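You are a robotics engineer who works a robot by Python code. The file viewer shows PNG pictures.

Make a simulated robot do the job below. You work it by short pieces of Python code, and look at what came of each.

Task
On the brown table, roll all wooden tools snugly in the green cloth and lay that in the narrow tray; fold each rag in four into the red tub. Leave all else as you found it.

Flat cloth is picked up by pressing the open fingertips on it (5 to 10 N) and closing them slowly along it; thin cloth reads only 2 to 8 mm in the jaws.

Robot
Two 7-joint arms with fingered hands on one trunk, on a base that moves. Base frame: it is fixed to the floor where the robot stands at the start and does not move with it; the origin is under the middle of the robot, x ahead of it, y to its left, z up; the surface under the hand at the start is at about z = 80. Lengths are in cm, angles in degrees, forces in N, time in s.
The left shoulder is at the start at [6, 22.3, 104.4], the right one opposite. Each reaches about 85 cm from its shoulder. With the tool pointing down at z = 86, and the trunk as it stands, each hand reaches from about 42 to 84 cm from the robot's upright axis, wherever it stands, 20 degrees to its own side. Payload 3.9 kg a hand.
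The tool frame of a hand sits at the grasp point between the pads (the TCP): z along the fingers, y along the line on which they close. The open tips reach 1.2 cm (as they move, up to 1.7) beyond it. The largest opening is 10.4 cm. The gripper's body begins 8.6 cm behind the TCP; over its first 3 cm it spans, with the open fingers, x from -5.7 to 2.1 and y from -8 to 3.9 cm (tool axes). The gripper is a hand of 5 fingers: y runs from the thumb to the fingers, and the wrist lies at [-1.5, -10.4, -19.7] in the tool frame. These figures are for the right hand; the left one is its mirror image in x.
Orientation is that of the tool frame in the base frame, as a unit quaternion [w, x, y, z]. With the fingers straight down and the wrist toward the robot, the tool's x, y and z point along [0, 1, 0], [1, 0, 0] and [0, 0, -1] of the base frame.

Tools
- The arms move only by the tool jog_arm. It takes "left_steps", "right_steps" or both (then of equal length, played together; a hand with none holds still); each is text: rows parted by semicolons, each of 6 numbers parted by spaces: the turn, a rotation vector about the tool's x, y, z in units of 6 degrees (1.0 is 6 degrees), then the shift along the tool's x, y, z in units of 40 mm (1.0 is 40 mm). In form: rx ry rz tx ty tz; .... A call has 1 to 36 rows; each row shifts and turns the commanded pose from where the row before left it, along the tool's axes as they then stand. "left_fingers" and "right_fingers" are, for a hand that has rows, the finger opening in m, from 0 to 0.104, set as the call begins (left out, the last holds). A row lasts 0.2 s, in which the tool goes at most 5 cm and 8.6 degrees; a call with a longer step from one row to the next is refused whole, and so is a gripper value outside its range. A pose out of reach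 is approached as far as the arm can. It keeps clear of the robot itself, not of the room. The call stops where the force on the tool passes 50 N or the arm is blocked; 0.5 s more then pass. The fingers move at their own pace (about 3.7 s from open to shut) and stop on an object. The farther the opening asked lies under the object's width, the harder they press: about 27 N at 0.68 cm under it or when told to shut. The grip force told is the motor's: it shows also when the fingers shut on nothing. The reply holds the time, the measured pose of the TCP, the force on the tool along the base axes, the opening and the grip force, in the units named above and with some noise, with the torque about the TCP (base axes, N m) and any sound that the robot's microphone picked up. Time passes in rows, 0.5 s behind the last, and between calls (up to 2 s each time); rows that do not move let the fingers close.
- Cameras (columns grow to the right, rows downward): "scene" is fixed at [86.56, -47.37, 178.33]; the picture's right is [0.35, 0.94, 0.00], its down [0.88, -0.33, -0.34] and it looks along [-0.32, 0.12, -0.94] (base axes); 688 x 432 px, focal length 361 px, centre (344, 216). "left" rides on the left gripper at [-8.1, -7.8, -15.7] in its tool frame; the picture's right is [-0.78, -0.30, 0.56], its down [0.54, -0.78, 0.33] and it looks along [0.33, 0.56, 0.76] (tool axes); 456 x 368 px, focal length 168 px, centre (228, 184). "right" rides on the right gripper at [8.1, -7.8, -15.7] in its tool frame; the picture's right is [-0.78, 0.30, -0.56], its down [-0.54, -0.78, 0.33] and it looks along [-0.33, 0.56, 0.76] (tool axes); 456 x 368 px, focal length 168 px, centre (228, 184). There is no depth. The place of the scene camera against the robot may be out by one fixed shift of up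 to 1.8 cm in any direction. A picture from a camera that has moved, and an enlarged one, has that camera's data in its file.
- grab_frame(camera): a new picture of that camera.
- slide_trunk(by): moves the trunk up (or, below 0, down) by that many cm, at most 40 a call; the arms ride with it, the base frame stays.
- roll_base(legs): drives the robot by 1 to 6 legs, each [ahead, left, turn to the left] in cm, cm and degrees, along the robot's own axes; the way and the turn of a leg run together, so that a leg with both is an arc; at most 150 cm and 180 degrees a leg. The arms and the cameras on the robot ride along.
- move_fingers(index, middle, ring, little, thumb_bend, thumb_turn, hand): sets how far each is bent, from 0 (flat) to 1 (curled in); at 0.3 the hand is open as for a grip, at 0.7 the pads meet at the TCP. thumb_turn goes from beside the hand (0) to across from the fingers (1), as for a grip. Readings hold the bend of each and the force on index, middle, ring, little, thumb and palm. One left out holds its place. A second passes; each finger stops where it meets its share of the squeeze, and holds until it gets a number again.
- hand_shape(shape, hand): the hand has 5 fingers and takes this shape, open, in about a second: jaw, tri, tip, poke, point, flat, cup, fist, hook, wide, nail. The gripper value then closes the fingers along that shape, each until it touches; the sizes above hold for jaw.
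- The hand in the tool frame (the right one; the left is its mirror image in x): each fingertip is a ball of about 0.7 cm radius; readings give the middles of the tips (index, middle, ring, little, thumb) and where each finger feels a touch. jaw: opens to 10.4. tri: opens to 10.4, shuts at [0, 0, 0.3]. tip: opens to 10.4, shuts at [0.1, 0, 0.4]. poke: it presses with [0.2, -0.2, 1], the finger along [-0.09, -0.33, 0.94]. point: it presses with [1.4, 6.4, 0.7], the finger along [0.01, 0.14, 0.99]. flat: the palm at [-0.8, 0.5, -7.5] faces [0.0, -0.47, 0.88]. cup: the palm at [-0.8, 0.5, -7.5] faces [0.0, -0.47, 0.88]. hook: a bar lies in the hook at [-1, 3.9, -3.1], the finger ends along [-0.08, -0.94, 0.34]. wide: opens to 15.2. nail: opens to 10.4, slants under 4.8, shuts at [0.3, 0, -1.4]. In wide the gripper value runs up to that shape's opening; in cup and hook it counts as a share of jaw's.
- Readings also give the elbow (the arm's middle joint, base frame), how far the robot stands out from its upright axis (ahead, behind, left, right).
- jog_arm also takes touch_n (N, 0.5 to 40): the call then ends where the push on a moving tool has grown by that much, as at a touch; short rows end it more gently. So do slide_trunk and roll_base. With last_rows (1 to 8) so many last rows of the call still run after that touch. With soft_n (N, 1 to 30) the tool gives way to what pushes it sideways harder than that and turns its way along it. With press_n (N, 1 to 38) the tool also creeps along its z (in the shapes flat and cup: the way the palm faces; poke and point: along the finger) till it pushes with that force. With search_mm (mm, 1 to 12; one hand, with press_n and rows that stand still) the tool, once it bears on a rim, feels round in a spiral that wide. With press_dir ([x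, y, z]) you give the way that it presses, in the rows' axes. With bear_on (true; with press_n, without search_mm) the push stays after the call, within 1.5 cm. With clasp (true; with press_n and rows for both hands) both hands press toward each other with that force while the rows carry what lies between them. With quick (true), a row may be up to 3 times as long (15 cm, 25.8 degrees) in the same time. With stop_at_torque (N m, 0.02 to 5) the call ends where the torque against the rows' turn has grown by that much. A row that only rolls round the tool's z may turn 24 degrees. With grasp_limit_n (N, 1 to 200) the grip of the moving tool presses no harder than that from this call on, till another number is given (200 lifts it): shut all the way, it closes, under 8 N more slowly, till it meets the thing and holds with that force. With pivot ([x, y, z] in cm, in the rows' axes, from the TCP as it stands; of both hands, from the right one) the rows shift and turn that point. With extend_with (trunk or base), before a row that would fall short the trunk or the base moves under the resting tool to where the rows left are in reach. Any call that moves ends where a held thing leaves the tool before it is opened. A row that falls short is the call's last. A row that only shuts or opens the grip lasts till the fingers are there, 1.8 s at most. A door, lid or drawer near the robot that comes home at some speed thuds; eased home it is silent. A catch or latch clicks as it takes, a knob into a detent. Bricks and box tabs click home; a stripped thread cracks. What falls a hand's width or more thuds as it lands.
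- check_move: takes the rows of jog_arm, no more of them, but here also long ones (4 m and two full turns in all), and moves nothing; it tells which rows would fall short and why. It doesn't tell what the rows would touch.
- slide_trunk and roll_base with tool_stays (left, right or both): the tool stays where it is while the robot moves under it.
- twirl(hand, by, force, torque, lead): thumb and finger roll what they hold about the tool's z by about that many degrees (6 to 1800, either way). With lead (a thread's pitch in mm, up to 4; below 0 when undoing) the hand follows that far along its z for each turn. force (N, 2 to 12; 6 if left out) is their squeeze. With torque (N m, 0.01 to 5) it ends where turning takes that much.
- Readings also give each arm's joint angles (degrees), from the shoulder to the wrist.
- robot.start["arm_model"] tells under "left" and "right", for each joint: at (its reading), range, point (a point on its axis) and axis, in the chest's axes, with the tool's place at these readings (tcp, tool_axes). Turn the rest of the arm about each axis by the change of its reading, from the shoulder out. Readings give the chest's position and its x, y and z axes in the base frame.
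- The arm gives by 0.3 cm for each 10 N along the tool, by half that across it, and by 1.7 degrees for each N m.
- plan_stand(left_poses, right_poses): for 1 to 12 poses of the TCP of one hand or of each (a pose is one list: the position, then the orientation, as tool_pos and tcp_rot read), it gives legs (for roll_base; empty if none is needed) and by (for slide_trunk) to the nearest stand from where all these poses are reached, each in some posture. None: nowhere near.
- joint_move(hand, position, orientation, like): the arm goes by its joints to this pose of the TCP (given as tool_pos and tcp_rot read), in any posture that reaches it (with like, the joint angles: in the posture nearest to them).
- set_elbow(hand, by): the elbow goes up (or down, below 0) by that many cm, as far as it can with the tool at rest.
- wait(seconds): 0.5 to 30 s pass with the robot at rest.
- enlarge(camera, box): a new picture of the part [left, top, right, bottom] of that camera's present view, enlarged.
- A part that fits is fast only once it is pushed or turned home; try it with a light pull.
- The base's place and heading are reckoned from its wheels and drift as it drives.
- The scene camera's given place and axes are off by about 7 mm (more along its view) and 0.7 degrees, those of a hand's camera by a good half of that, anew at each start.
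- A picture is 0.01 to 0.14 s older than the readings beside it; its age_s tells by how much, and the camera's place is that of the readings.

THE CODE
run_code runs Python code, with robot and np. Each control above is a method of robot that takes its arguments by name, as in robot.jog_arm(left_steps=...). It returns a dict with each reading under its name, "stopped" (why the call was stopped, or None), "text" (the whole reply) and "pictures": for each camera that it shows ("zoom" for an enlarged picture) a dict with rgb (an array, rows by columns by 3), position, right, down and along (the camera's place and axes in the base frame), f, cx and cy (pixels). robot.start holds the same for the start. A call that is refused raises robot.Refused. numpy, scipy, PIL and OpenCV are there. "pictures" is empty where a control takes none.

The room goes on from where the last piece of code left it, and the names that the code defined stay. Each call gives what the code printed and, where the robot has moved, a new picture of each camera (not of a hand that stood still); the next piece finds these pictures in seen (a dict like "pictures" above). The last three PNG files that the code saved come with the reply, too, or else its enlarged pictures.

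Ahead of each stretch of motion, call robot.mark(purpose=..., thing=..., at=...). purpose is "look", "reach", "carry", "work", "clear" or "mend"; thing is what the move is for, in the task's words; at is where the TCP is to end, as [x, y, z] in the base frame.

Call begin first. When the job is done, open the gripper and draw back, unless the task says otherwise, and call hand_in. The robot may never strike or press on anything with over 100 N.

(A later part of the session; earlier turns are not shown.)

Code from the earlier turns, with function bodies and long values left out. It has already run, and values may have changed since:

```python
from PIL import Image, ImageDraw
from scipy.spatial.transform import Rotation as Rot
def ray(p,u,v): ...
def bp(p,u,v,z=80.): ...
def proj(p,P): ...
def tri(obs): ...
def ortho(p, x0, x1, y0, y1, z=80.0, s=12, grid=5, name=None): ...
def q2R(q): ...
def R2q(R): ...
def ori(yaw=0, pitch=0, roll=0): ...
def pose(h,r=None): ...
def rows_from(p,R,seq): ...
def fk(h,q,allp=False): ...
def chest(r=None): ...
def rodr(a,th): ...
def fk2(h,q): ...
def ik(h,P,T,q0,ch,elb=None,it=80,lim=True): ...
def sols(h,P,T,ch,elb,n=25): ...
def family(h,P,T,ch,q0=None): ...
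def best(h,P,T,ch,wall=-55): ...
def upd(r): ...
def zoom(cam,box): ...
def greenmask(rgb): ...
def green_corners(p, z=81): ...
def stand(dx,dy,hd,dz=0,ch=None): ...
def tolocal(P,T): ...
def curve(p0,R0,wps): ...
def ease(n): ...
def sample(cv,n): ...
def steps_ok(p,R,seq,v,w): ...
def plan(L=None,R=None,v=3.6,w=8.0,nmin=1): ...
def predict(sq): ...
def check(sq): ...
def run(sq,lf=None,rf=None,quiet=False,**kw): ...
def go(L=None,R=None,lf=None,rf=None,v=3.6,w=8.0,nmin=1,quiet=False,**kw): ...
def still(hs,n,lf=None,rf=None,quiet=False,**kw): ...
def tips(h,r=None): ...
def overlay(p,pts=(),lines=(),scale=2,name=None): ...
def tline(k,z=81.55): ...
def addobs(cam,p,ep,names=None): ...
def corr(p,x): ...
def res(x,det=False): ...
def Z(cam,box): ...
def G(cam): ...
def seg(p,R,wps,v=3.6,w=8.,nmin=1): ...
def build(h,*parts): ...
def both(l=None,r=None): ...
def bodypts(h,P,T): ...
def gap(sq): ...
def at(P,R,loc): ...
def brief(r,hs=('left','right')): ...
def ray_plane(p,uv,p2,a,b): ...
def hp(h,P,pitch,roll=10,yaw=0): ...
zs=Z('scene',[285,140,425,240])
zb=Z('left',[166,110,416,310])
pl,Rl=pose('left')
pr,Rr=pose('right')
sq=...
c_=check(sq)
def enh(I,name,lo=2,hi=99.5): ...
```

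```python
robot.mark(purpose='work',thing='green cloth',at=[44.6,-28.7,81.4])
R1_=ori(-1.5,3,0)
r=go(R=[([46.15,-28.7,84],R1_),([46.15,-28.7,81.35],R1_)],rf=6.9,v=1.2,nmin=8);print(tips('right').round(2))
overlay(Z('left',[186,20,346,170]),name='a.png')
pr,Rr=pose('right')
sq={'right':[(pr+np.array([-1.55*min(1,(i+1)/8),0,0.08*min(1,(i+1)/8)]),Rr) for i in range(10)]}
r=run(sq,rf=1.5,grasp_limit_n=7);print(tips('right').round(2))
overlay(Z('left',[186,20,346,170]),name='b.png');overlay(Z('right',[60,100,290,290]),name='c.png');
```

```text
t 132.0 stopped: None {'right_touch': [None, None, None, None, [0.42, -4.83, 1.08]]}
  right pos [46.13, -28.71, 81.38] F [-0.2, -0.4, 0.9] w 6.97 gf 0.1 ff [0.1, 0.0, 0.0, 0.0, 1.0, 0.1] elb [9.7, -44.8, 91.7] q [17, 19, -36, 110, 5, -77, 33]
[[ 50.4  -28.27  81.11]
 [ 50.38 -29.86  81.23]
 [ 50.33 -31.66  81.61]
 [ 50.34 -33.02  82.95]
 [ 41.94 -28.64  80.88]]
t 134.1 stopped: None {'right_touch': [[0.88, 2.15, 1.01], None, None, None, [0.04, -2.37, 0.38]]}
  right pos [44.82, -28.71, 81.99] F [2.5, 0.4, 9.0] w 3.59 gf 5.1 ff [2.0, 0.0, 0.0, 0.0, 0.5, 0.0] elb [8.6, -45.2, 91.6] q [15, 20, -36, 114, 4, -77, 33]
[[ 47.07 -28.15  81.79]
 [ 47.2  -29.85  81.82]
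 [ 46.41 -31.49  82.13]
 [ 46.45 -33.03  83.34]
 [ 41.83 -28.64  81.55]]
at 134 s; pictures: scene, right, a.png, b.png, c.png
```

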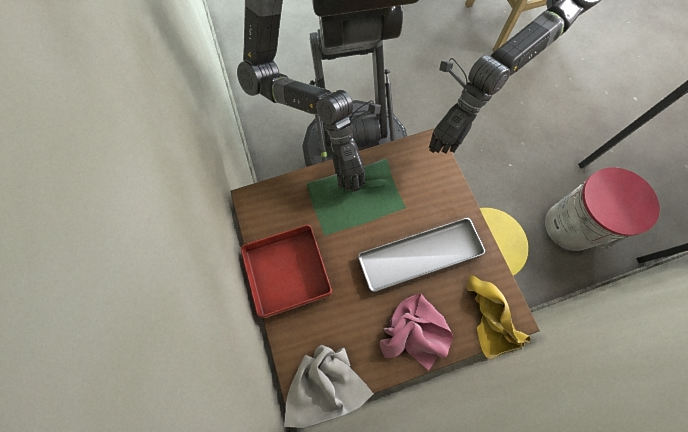

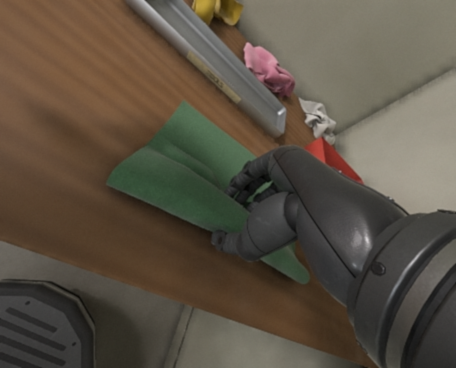

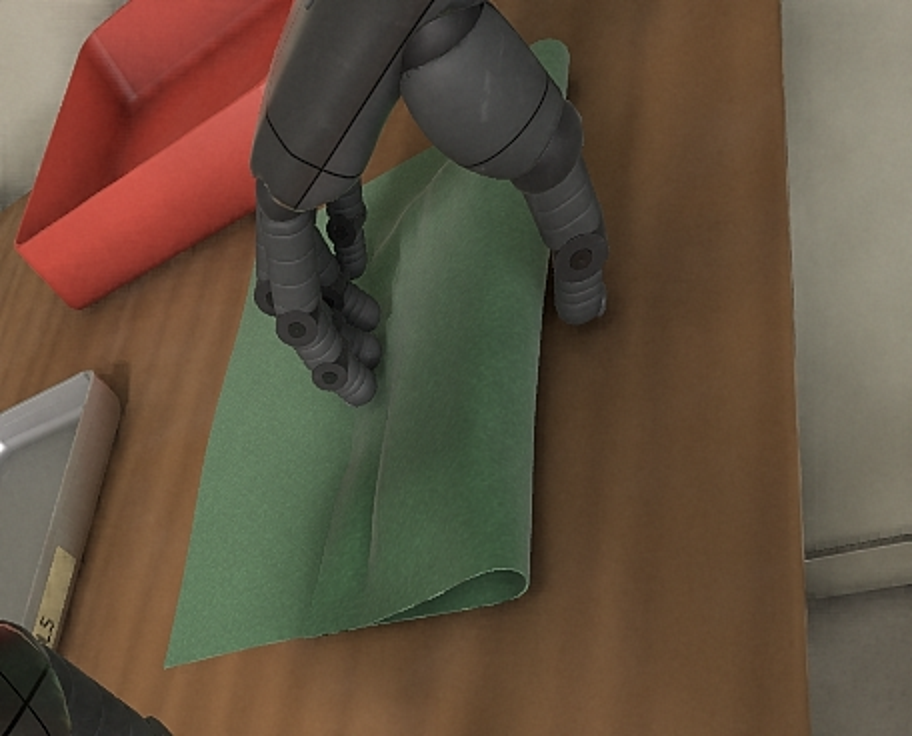

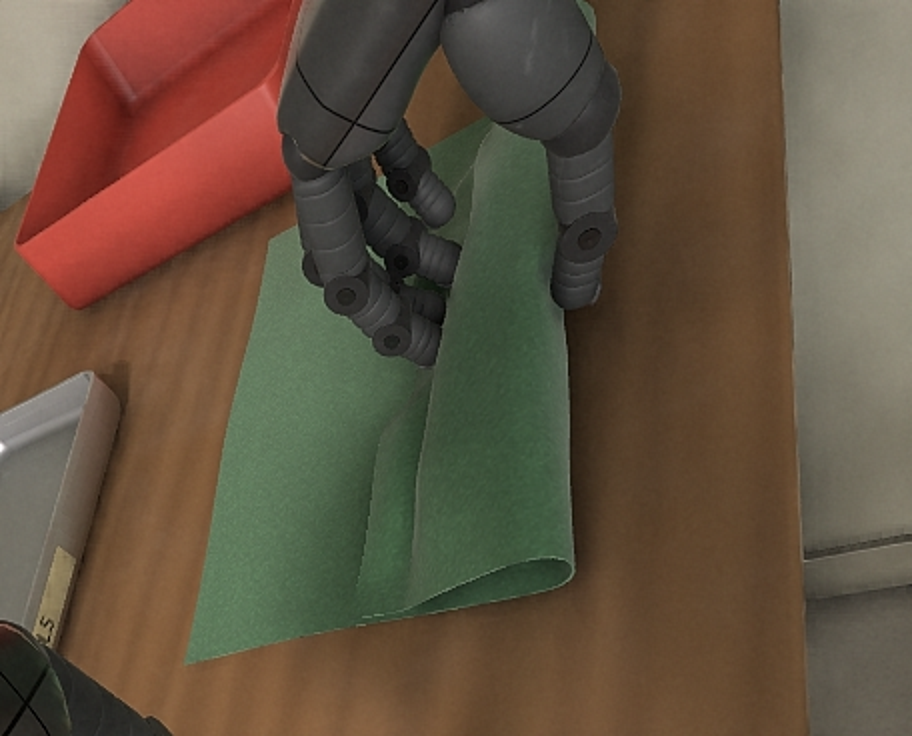

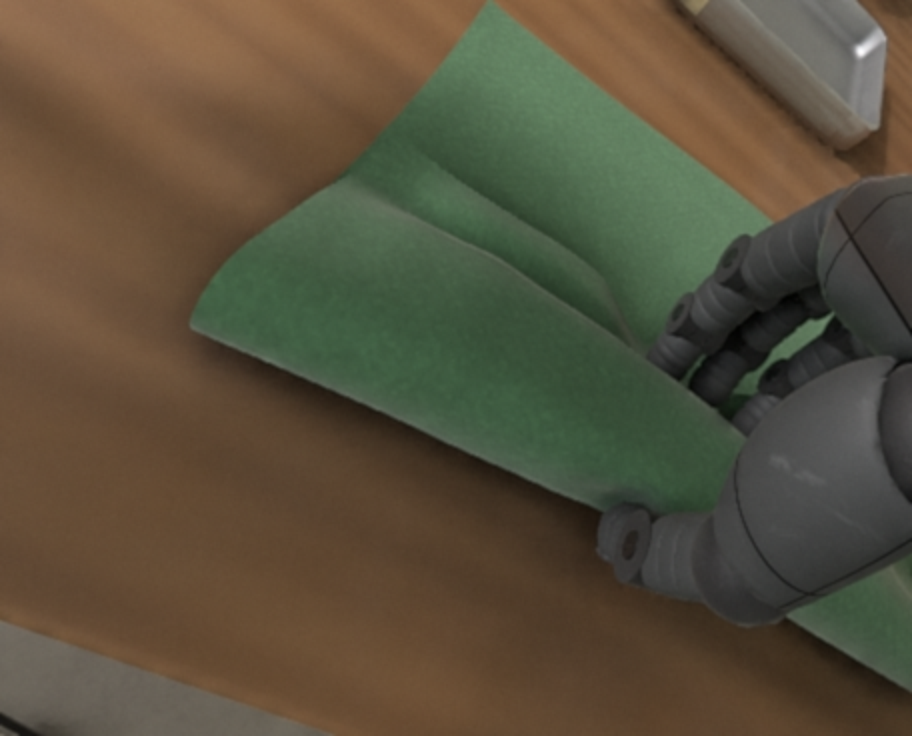

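```python
robot.mark(purpose='mend',thing='green cloth',at=[45.4,-28.7,81.3])
R1_=ori(-1.5,1.5,0)
r=go(R=[([45.3,-28.7,82.3],R1_),([45.45,-28.7,81.3],R1_)],rf=6.3,v=.6,nmin=9);print(tips('right').round(2))
overlay(Z('left',[206,30,326,160]),name='a.png');overlay(Z('right',[60,100,290,290]),name='b.png');overlay(Z('scene',[285,140,425,240]),name='c.png');
```

```text
t 136.4 stopped: None {'right_touch': [None, None, None, None, [0.27, -4.4, 1.12]]}
  right pos [45.32, -28.71, 81.21] F [0.1, -0.4, 9.3] w 6.4 gf 0.0 ff [0.0, 0.1, 0.0, 0.0, 8.8, 0.0] elb [9.6, -44.8, 91.7] q [17, 20, -35, 111, 6, -78, 32]
[[ 49.13 -28.19  80.83]
 [ 49.24 -29.95  80.85]
 [ 49.1  -31.59  81.25]
 [ 49.38 -33.12  82.43]
 [ 41.3  -28.55  80.78]]
at 136 s; pictures: scene, right, a.png, b.png, c.png
```

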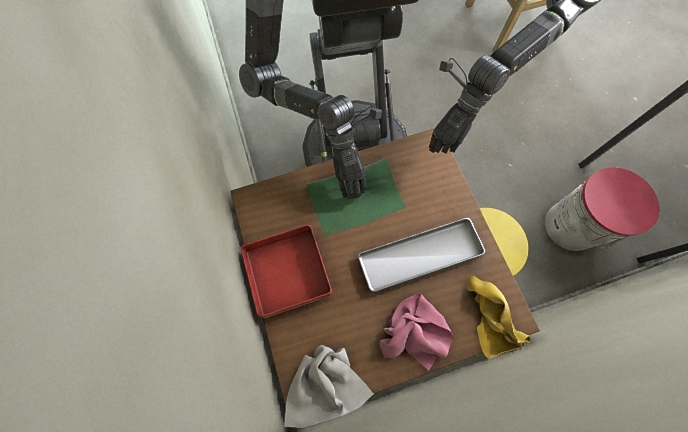

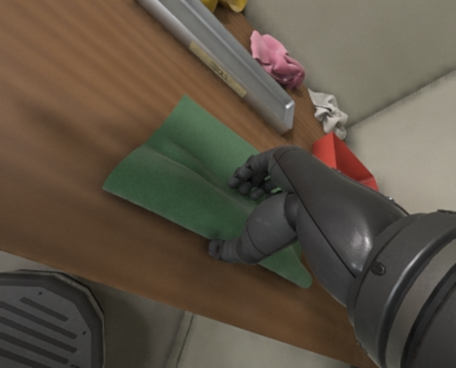

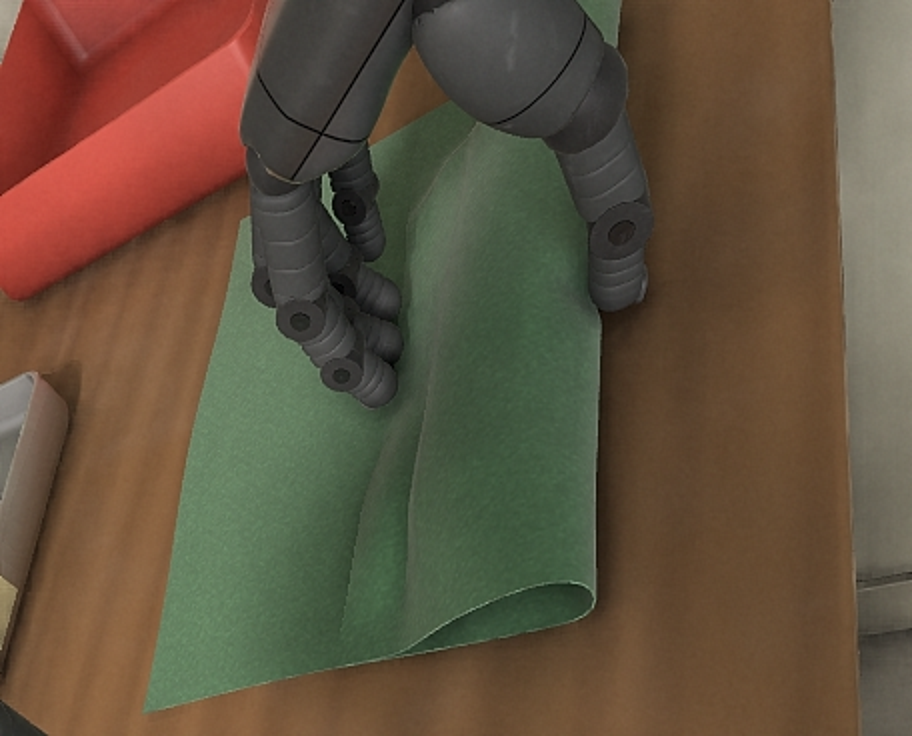

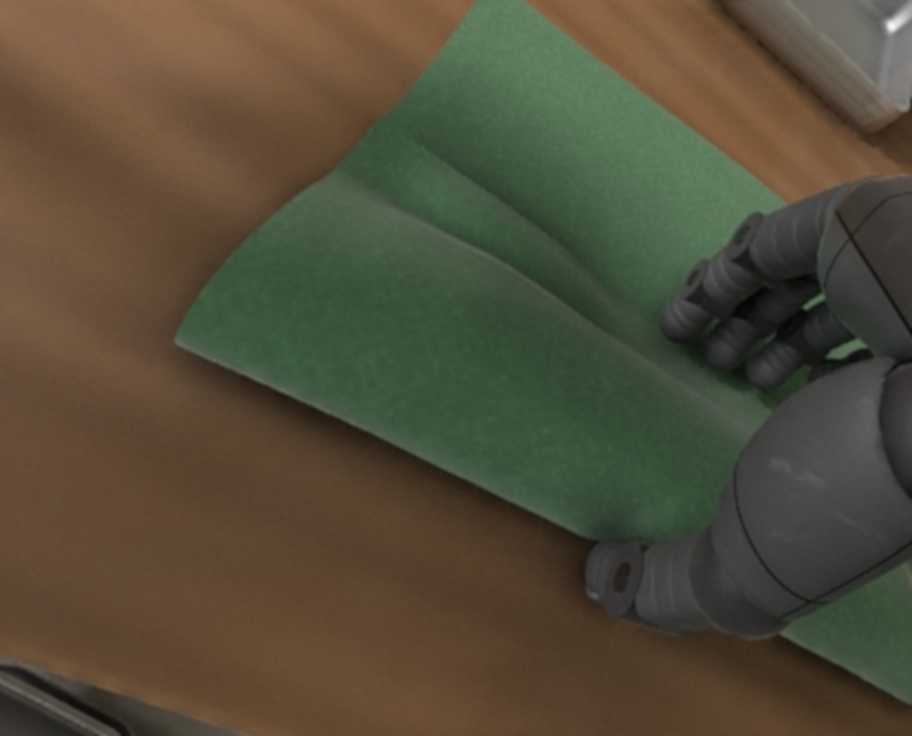

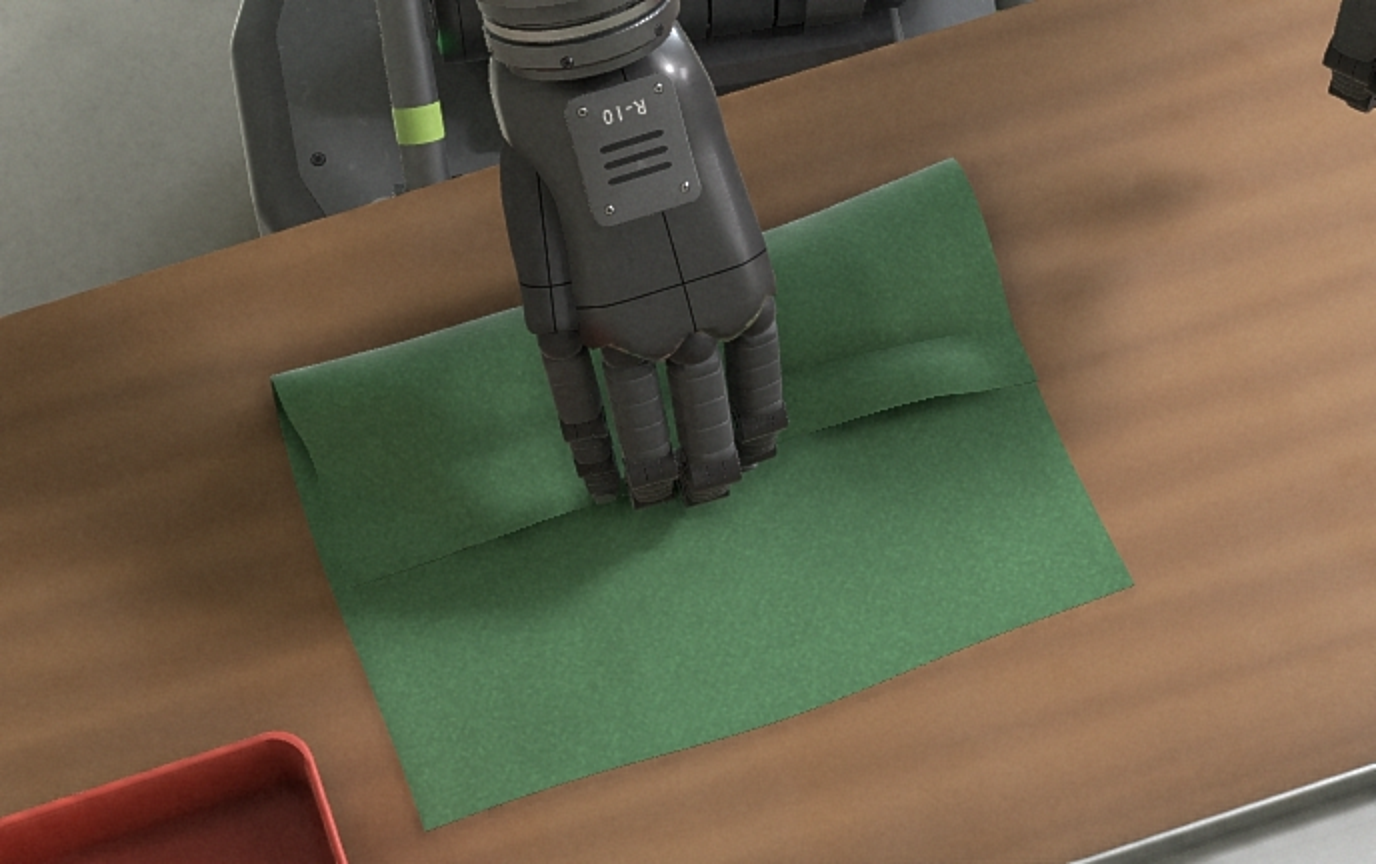

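```python
robot.mark(purpose='work',thing='green cloth',at=[45.4,-28.7,82.6])
def fing(w): return [-.3,w/2+.68,.42]
def rollstep(x,z,pitch,w,n=5,lim=4,y=-29.0,cmd=None):
    R=ori(-1.5,pitch,0)
    r=go(R=[(at([x,y,z],R,fing(w)),R)],rf=w if cmd is None else cmd,nmin=n,grasp_limit_n=lim);print(tips('right').round(2).tolist());return r
r=rollstep(48.5,80.97,-7,5.3)
r=rollstep(48.0,80.97,-19,4.4)
overlay(Z('left',[206,30,326,160]),name='a.png');overlay(Z('right',[60,100,290,290]),name='b.png');overlay(Z('scene',[285,140,425,240]),name='c.png');
```

```text
t 138.0 stopped: None 
  right pos [45.24, -28.65, 81.53] F [0.8, 0.0, 3.5] w 4.64 gf 0.9 ff [0.1, 0.1, 0.1, 0.1, 0.0, 0.1] elb [12.2, -44.1, 92.3] q [21, 17, -35, 107, 12, -87, 30]
[[48.06, -28.1, 80.74], [48.12, -29.84, 80.87], [47.54, -31.56, 81.2], [47.96, -33.03, 82.38], [42.0, -28.49, 81.59]]
t 139.5 stopped: None 
  right pos [45.42, -28.58, 82.11] F [-0.5, 0.2, 0.2] w 3.43 gf 0.3 ff [0.1, 0.0, 0.0, 0.1, 0.0, 0.0] elb [16.6, -42.7, 93.8] q [29, 13, -34, 98, 19, -98, 28]
[[47.44, -28.03, 80.98], [47.61, -29.75, 80.83], [47.16, -31.49, 81.47], [47.6, -32.94, 82.61], [42.63, -28.56, 82.74]]
at 140 s; pictures: scene, right, a.png, b.png, c.png
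```

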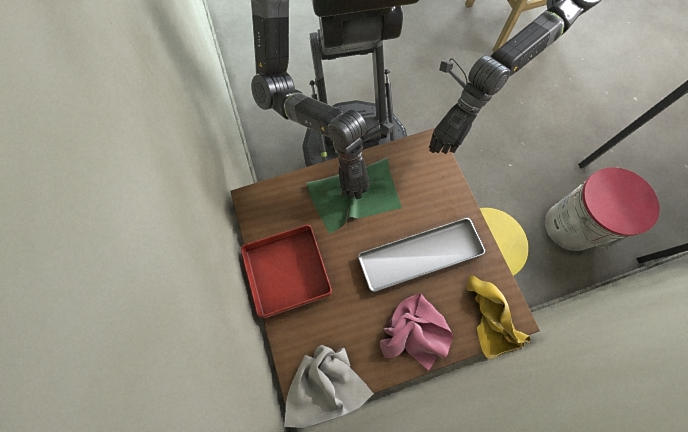

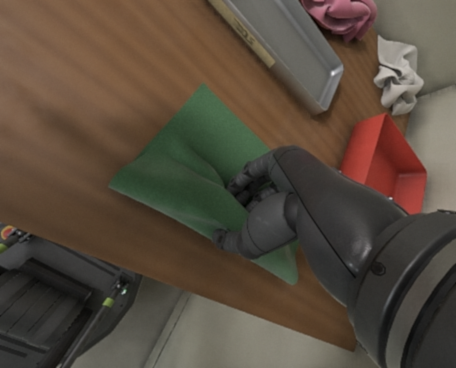

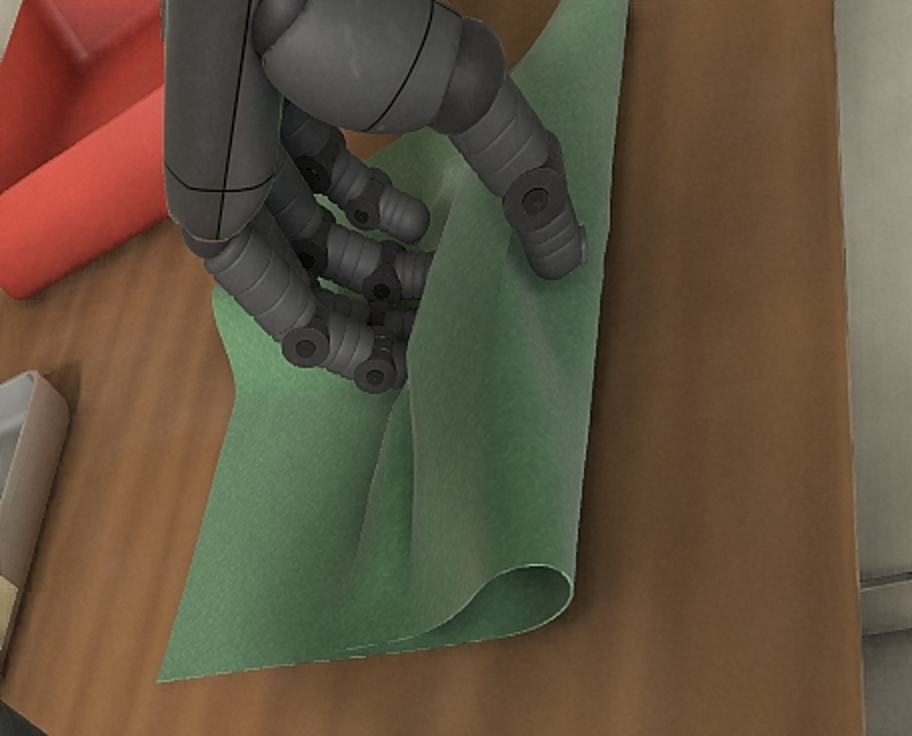

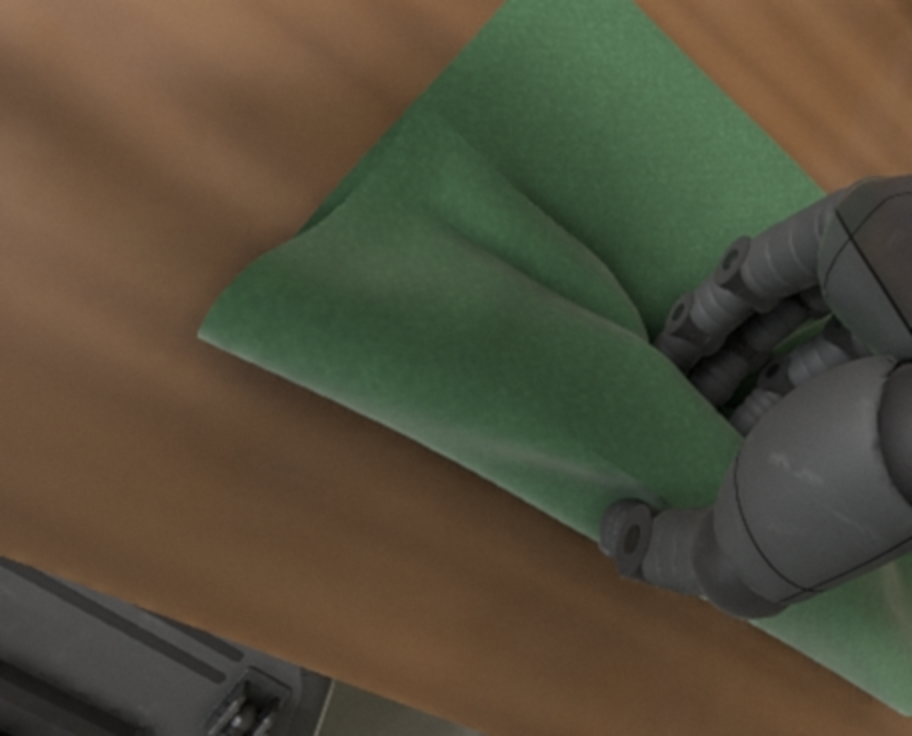

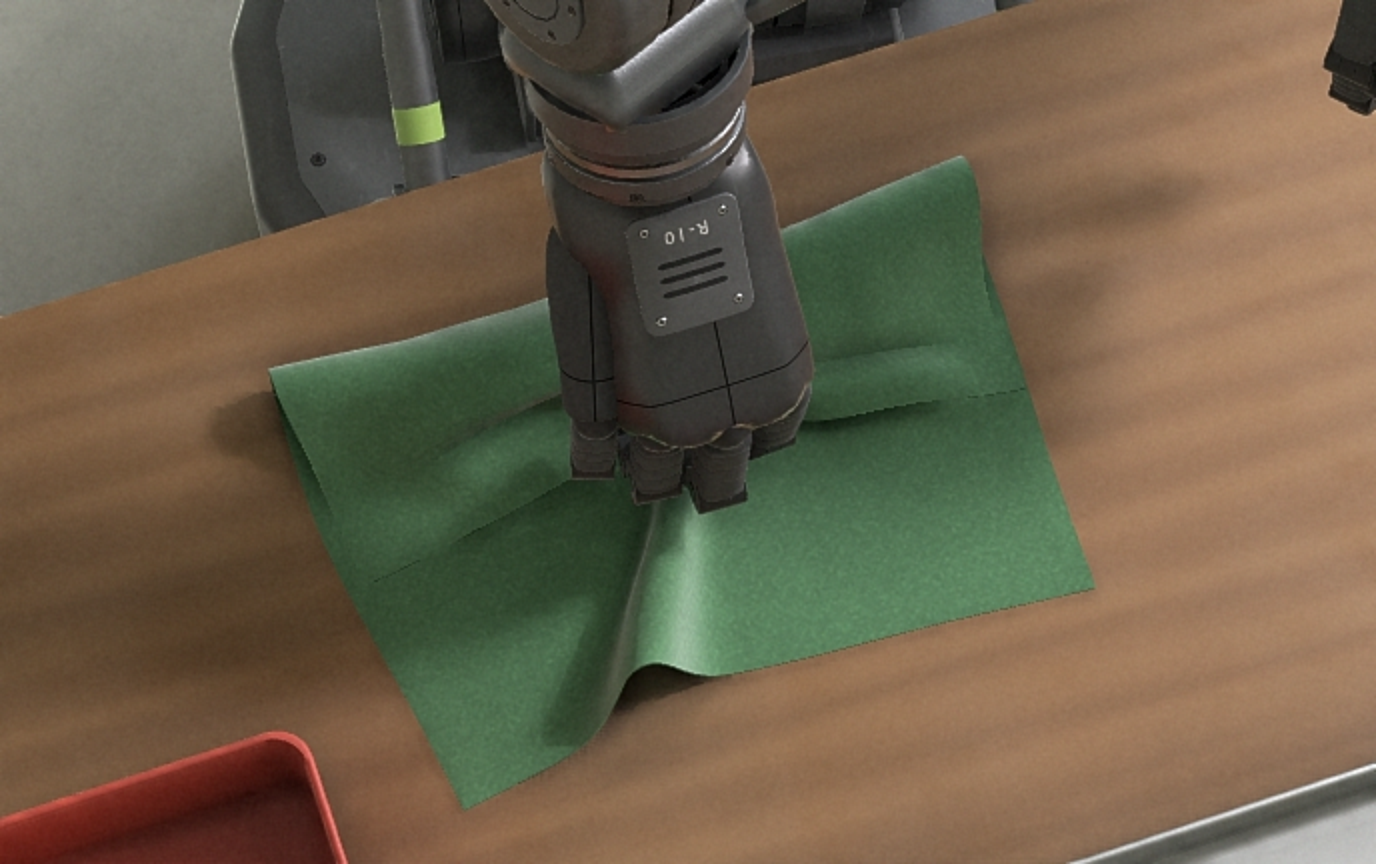

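```python
robot.mark(purpose='reach',thing='green cloth',at=[55,-36.5,85])
R=ori(-1.5,-14,0)
r=go(R=[(at([48.9,-29,80.9],R,fing(4.8)),R)],rf=4.8,nmin=5,grasp_limit_n=200);print(tips('right').round(2).tolist())
r=upd(robot.hand_shape(shape='jaw',hand='left'))
sq=both(build('left',([([52,-15,88],ori(-30,0,0)),([55,-21.5,86],ori(-18,1,0))],dict(nmin=14))),
        build('right',([(pose('right')[0]+[.6,0,3.5],None),([52,-34,87],ori(10,-4,0)),([55,-36.5,86],ori(18,1,0))],dict(nmin=12))))
print(gap(sq));predict(sq);c_=check(sq);print(c_)
assert 'every row' in c_
r=run(sq,lf=4.8,rf=4.8)
ortho(G('right'),38,62,-45,-14,z=80.2,s=26,name='a.png',grid=2);overlay(Z('left',[166,110,416,310]),name='b.png');overlay(Z('scene',[285,140,425,240]),name='c.png');
```

```text
t 141.0 stopped: None 
  right pos [45.97, -28.68, 82.06] F [-0.5, 0.2, -0.3] w 4.75 gf 0.0 ff [0.0, 0.0, 0.0, 0.1, 0.1, 0.0] elb [15.2, -43.2, 93.3] q [27, 15, -34, 102, 17, -93, 28]
[[49.01, -28.15, 80.92], [48.92, -29.85, 80.96], [48.84, -31.54, 81.21], [49.33, -33.1, 82.42], [42.67, -28.62, 82.55]]
(np.float64(0.2), 13)
left n 14 err 0.0 margin 27.0 elb ymin 12.6 end [ 61.  15. -78.  88.  27. -74.  65.] [ 38.  13. 105.]
right n 14 err 0.0 margin 17.0 elb ymin -48.1 end [ 34.  23. -26.  90.  36. -72.  -2.] [ 17. -48.  97.]
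every row is in reach
t 145.9 stopped: None 
  left pos [55.06, -21.52, 86.11] F [0.3, 0.4, 0.2] w 4.78 gf 0.1 ff [0.0, 0.0, 0.0, 0.0, 0.0, 0.0] elb [37.8, 12.7, 105.7] q [61, 16, -78, 89, 27, -74, 65]
  right pos [54.98, -36.32, 85.99] F [-0.6, 0.3, -0.2] w 4.75 gf 0.1 ff [0.0, 0.0, 0.0, 0.0, 0.0, 0.0] elb [17.1, -48.2, 96.6] q [34, 23, -27, 91, 36, -72, -1]
at 146 s; pictures: scene, right, left, a.png, b.png, c.png
```

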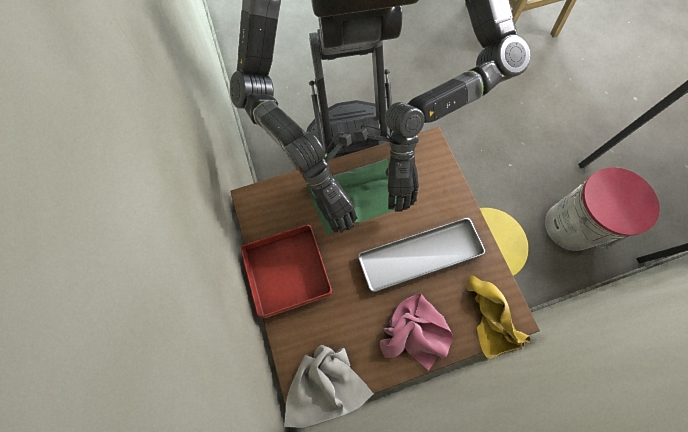

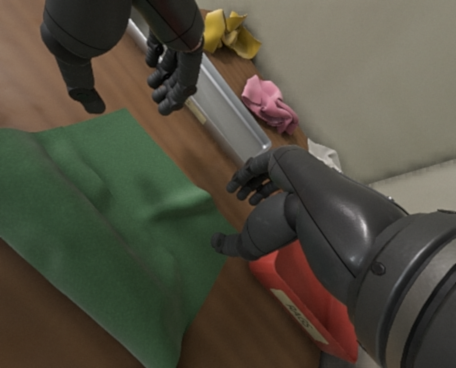

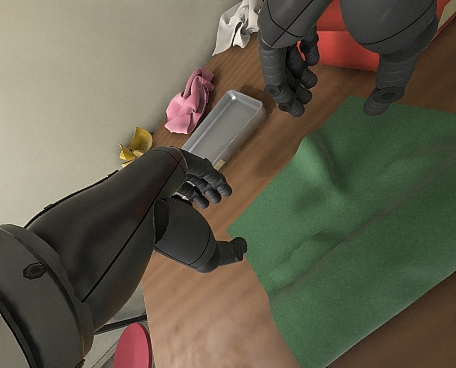

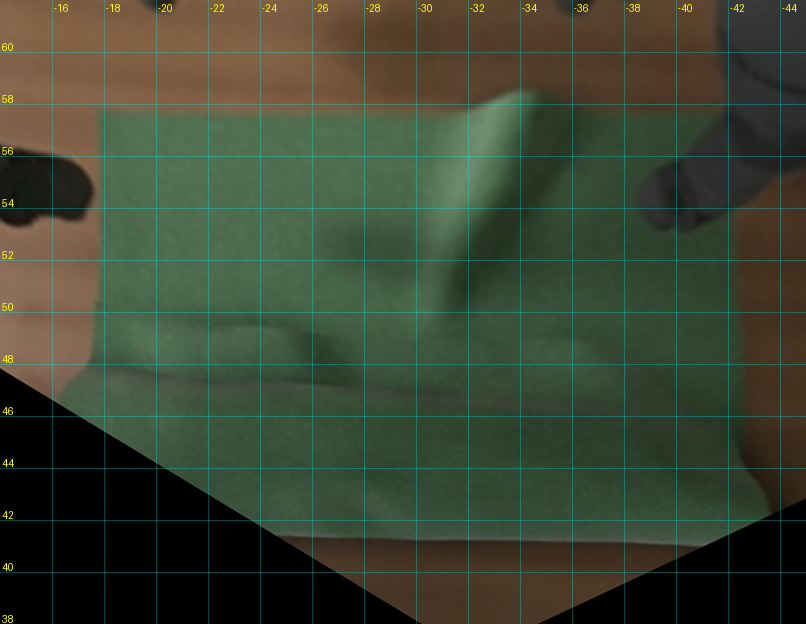

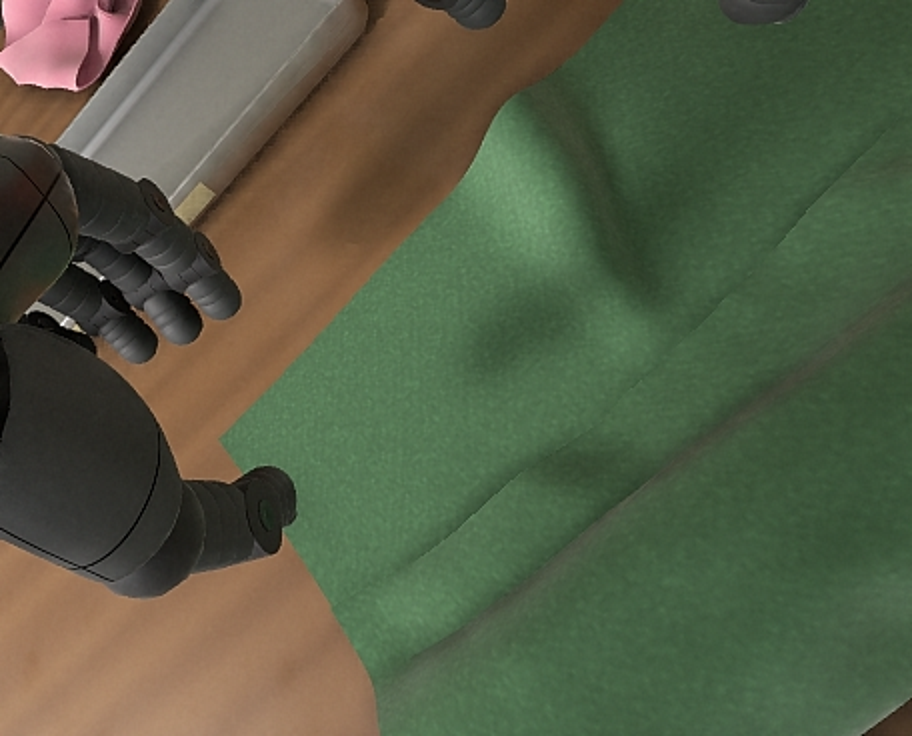

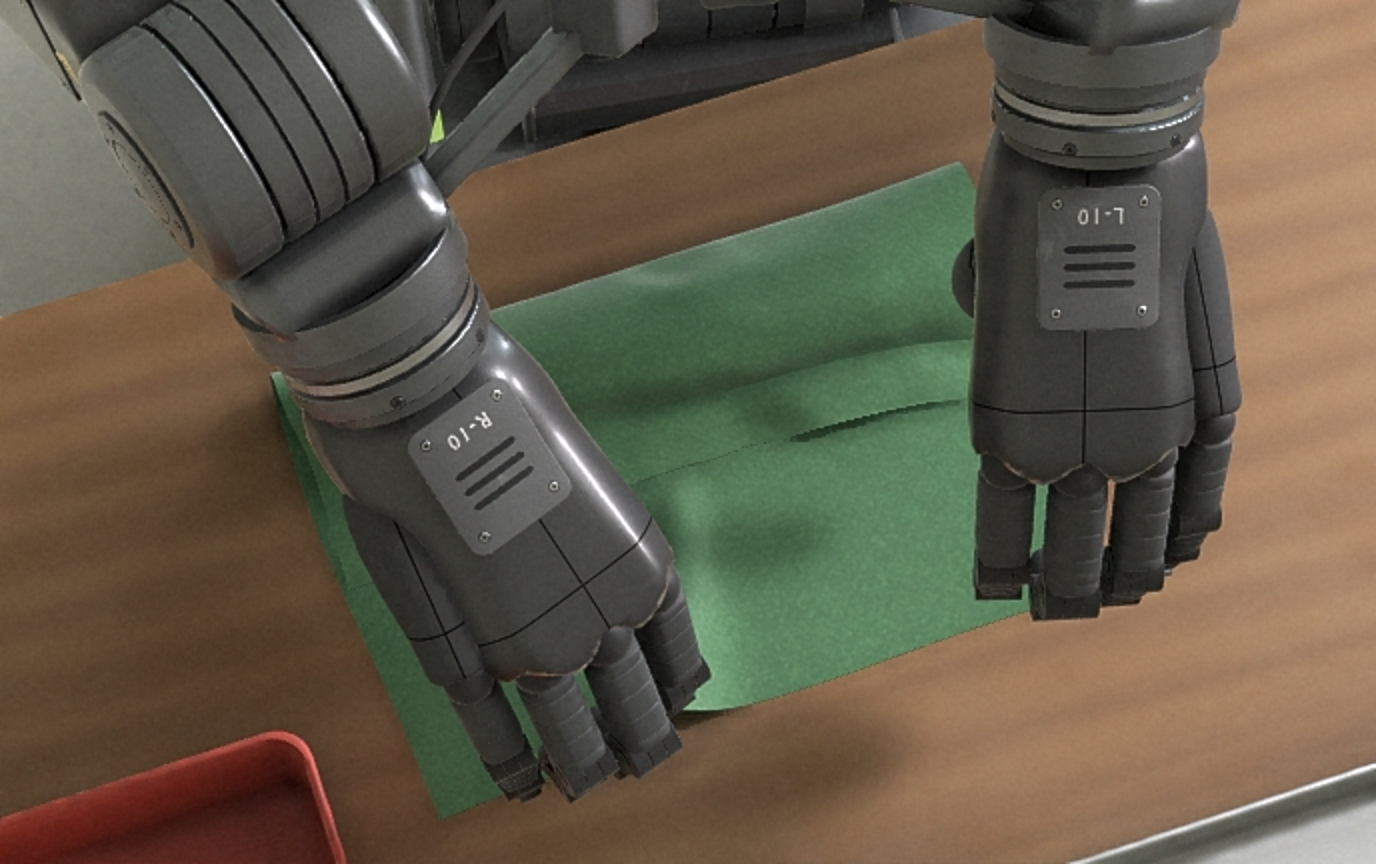

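```python
r=go(L=[([54.05,-21.2,81.45],ori(-18,0.3,0))],R=[([54.05,-37.4,81.45],ori(18,0.3,0))],lf=4.3,rf=4.3,v=1.1)
r=still(['left','right'],5,press_n=9);print(tips('left').round(2).tolist(),tips('right').round(2).tolist(),r['left_wrist_torque'],r['right_wrist_torque'],sep='\n')
```

```text
t 147.6 stopped: None 
  left pos [54.05, -21.2, 81.42] F [0.2, 0.6, 0.4] w 4.46 gf 0.0 ff [0.0, 0.0, 0.1, 0.0, 0.1, 0.1] elb [36.4, 12.8, 103.4] q [56, 16, -80, 86, 23, -70, 67]
  right pos [54.1, -37.48, 81.41] F [-0.7, -0.1, 0.1] w 4.24 gf 0.1 ff [0.0, 0.1, 0.1, 0.0, 0.0, 0.1] elb [15.1, -48.3, 95.6] q [30, 24, -27, 88, 35, -66, -4]
t 148.9 stopped: None {'left_touch': [None, None, None, None, [-0.37, -3.28, 1.19]], 'right_touch': [None, None, None, None, [0.23, -3.22, 1.21]]}
  left pos [54.01, -21.29, 81.23] F [0.3, 1.1, 10.2] w 4.29 gf 0.1 ff [0.0, 0.1, 0.1, 0.1, 2.9, 0.0] elb [36.3, 12.6, 103.3] q [56, 15, -79, 85, 23, -70, 67]
  right pos [54.09, -37.46, 81.18] F [-1.2, -0.5, 9.8] w 4.35 gf 0.0 ff [0.1, 0.1, 0.1, 0.0, 4.6, 0.1] elb [15.2, -48.1, 95.6] q [30, 23, -27, 87, 35, -66, -4]
[[56.61, -22.75, 80.88], [57.06, -21.1, 80.87], [57.61, -19.63, 81.14], [58.21, -18.18, 82.42], [51.23, -20.42, 80.89]]
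[[56.64, -35.98, 80.84], [57.13, -37.64, 80.88], [57.7, -39.22, 81.17], [58.31, -40.6, 82.46], [51.23, -38.35, 80.83]]
[-0.02, 0.19, -0.03]
[-0.07, 0.12, -0.03]
at 149 s; pictures: scene, right, left
```

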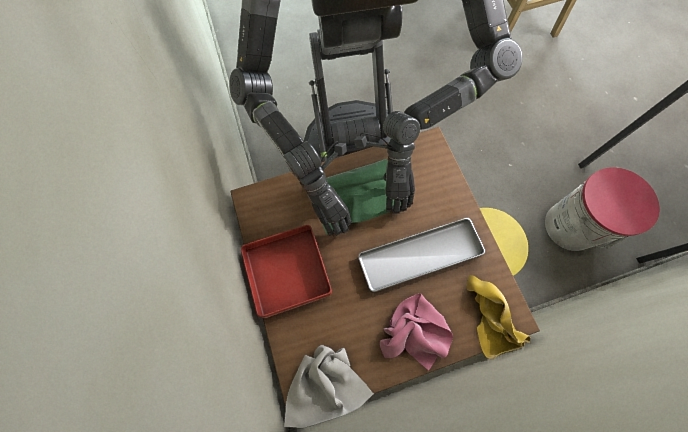

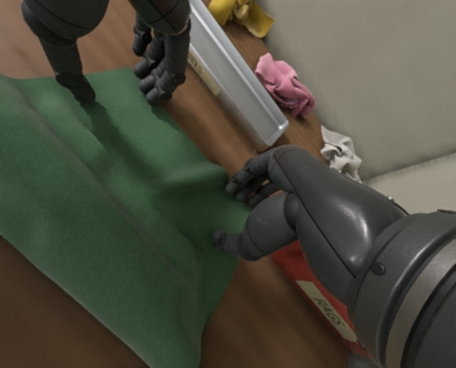

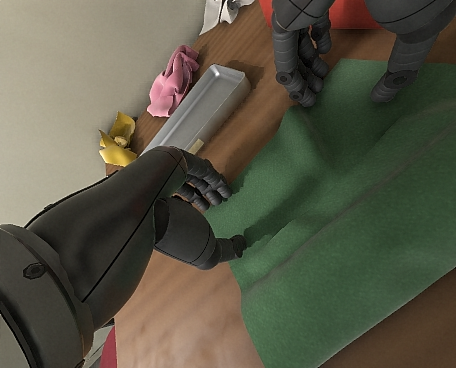

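```python
def tilt(h,deg):
    p,R=pose(h);return p,R@Rot.from_euler('x',deg,degrees=True).as_matrix()
print(np.round(ori(0,-1).T@ori(0,0),3)[1], np.round((ori(0,0)@Rot.from_euler('x',1,degrees=True).as_matrix()).T@ori(0,0),3)[1])
```

```text
[0.    1.    0.017] [0.    1.    0.017]
at 149 s; pictures: none, as the robot has not moved
```

```python
sq={'left':[tilt('left',1.0)]*12,'right':[tilt('right',0.7)]*12}
r=run(sq,lf=0,rf=0,press_n=9,grasp_limit_n=7.5);print(tips('left').round(2).tolist(),tips('right').round(2).tolist(),r['left_wrist_torque'],r['right_wrist_torque'],sep='\n')
overlay(Z('right',[60,50,300,270]),name='a.png');overlay(Z('left',[166,50,416,270]),name='b.png');overlay(Z('scene',[285,140,425,240]),name='c.png');
```

```text
t 151.9 stopped: None {'left_touch': [None, None, None, None, [-0.31, -1.28, 1.34]], 'right_touch': [None, None, None, None, [0.38, -1.51, 1.24]]}
  left pos [53.98, -21.34, 81.29] F [-0.3, 0.5, 9.6] w 0.0 gf 7.9 ff [0.0, 0.0, 0.1, 0.0, 4.1, 0.0] elb [36.4, 12.5, 103.4] q [56, 15, -79, 85, 24, -70, 66]
  right pos [53.98, -37.43, 81.29] F [-3.2, -0.5, 9.0] w 0.0 gf 7.4 ff [0.0, 0.1, 0.1, 0.0, 5.1, 0.1] elb [15.4, -48.1, 95.6] q [30, 23, -27, 87, 35, -67, -4]
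[[54.16, -22.08, 80.9], [54.37, -20.38, 80.77], [54.69, -18.59, 81.23], [55.38, -17.39, 82.51], [53.18, -21.11, 80.86]]
[[54.03, -36.77, 80.94], [54.37, -38.51, 80.93], [54.77, -40.16, 81.33], [55.48, -41.48, 82.52], [53.04, -37.82, 80.8]]
[-0.01, 0.19, -0.05]
[-0.08, 0.08, -0.03]
at 152 s; pictures: scene, right, left, a.png, b.png, c.png
```

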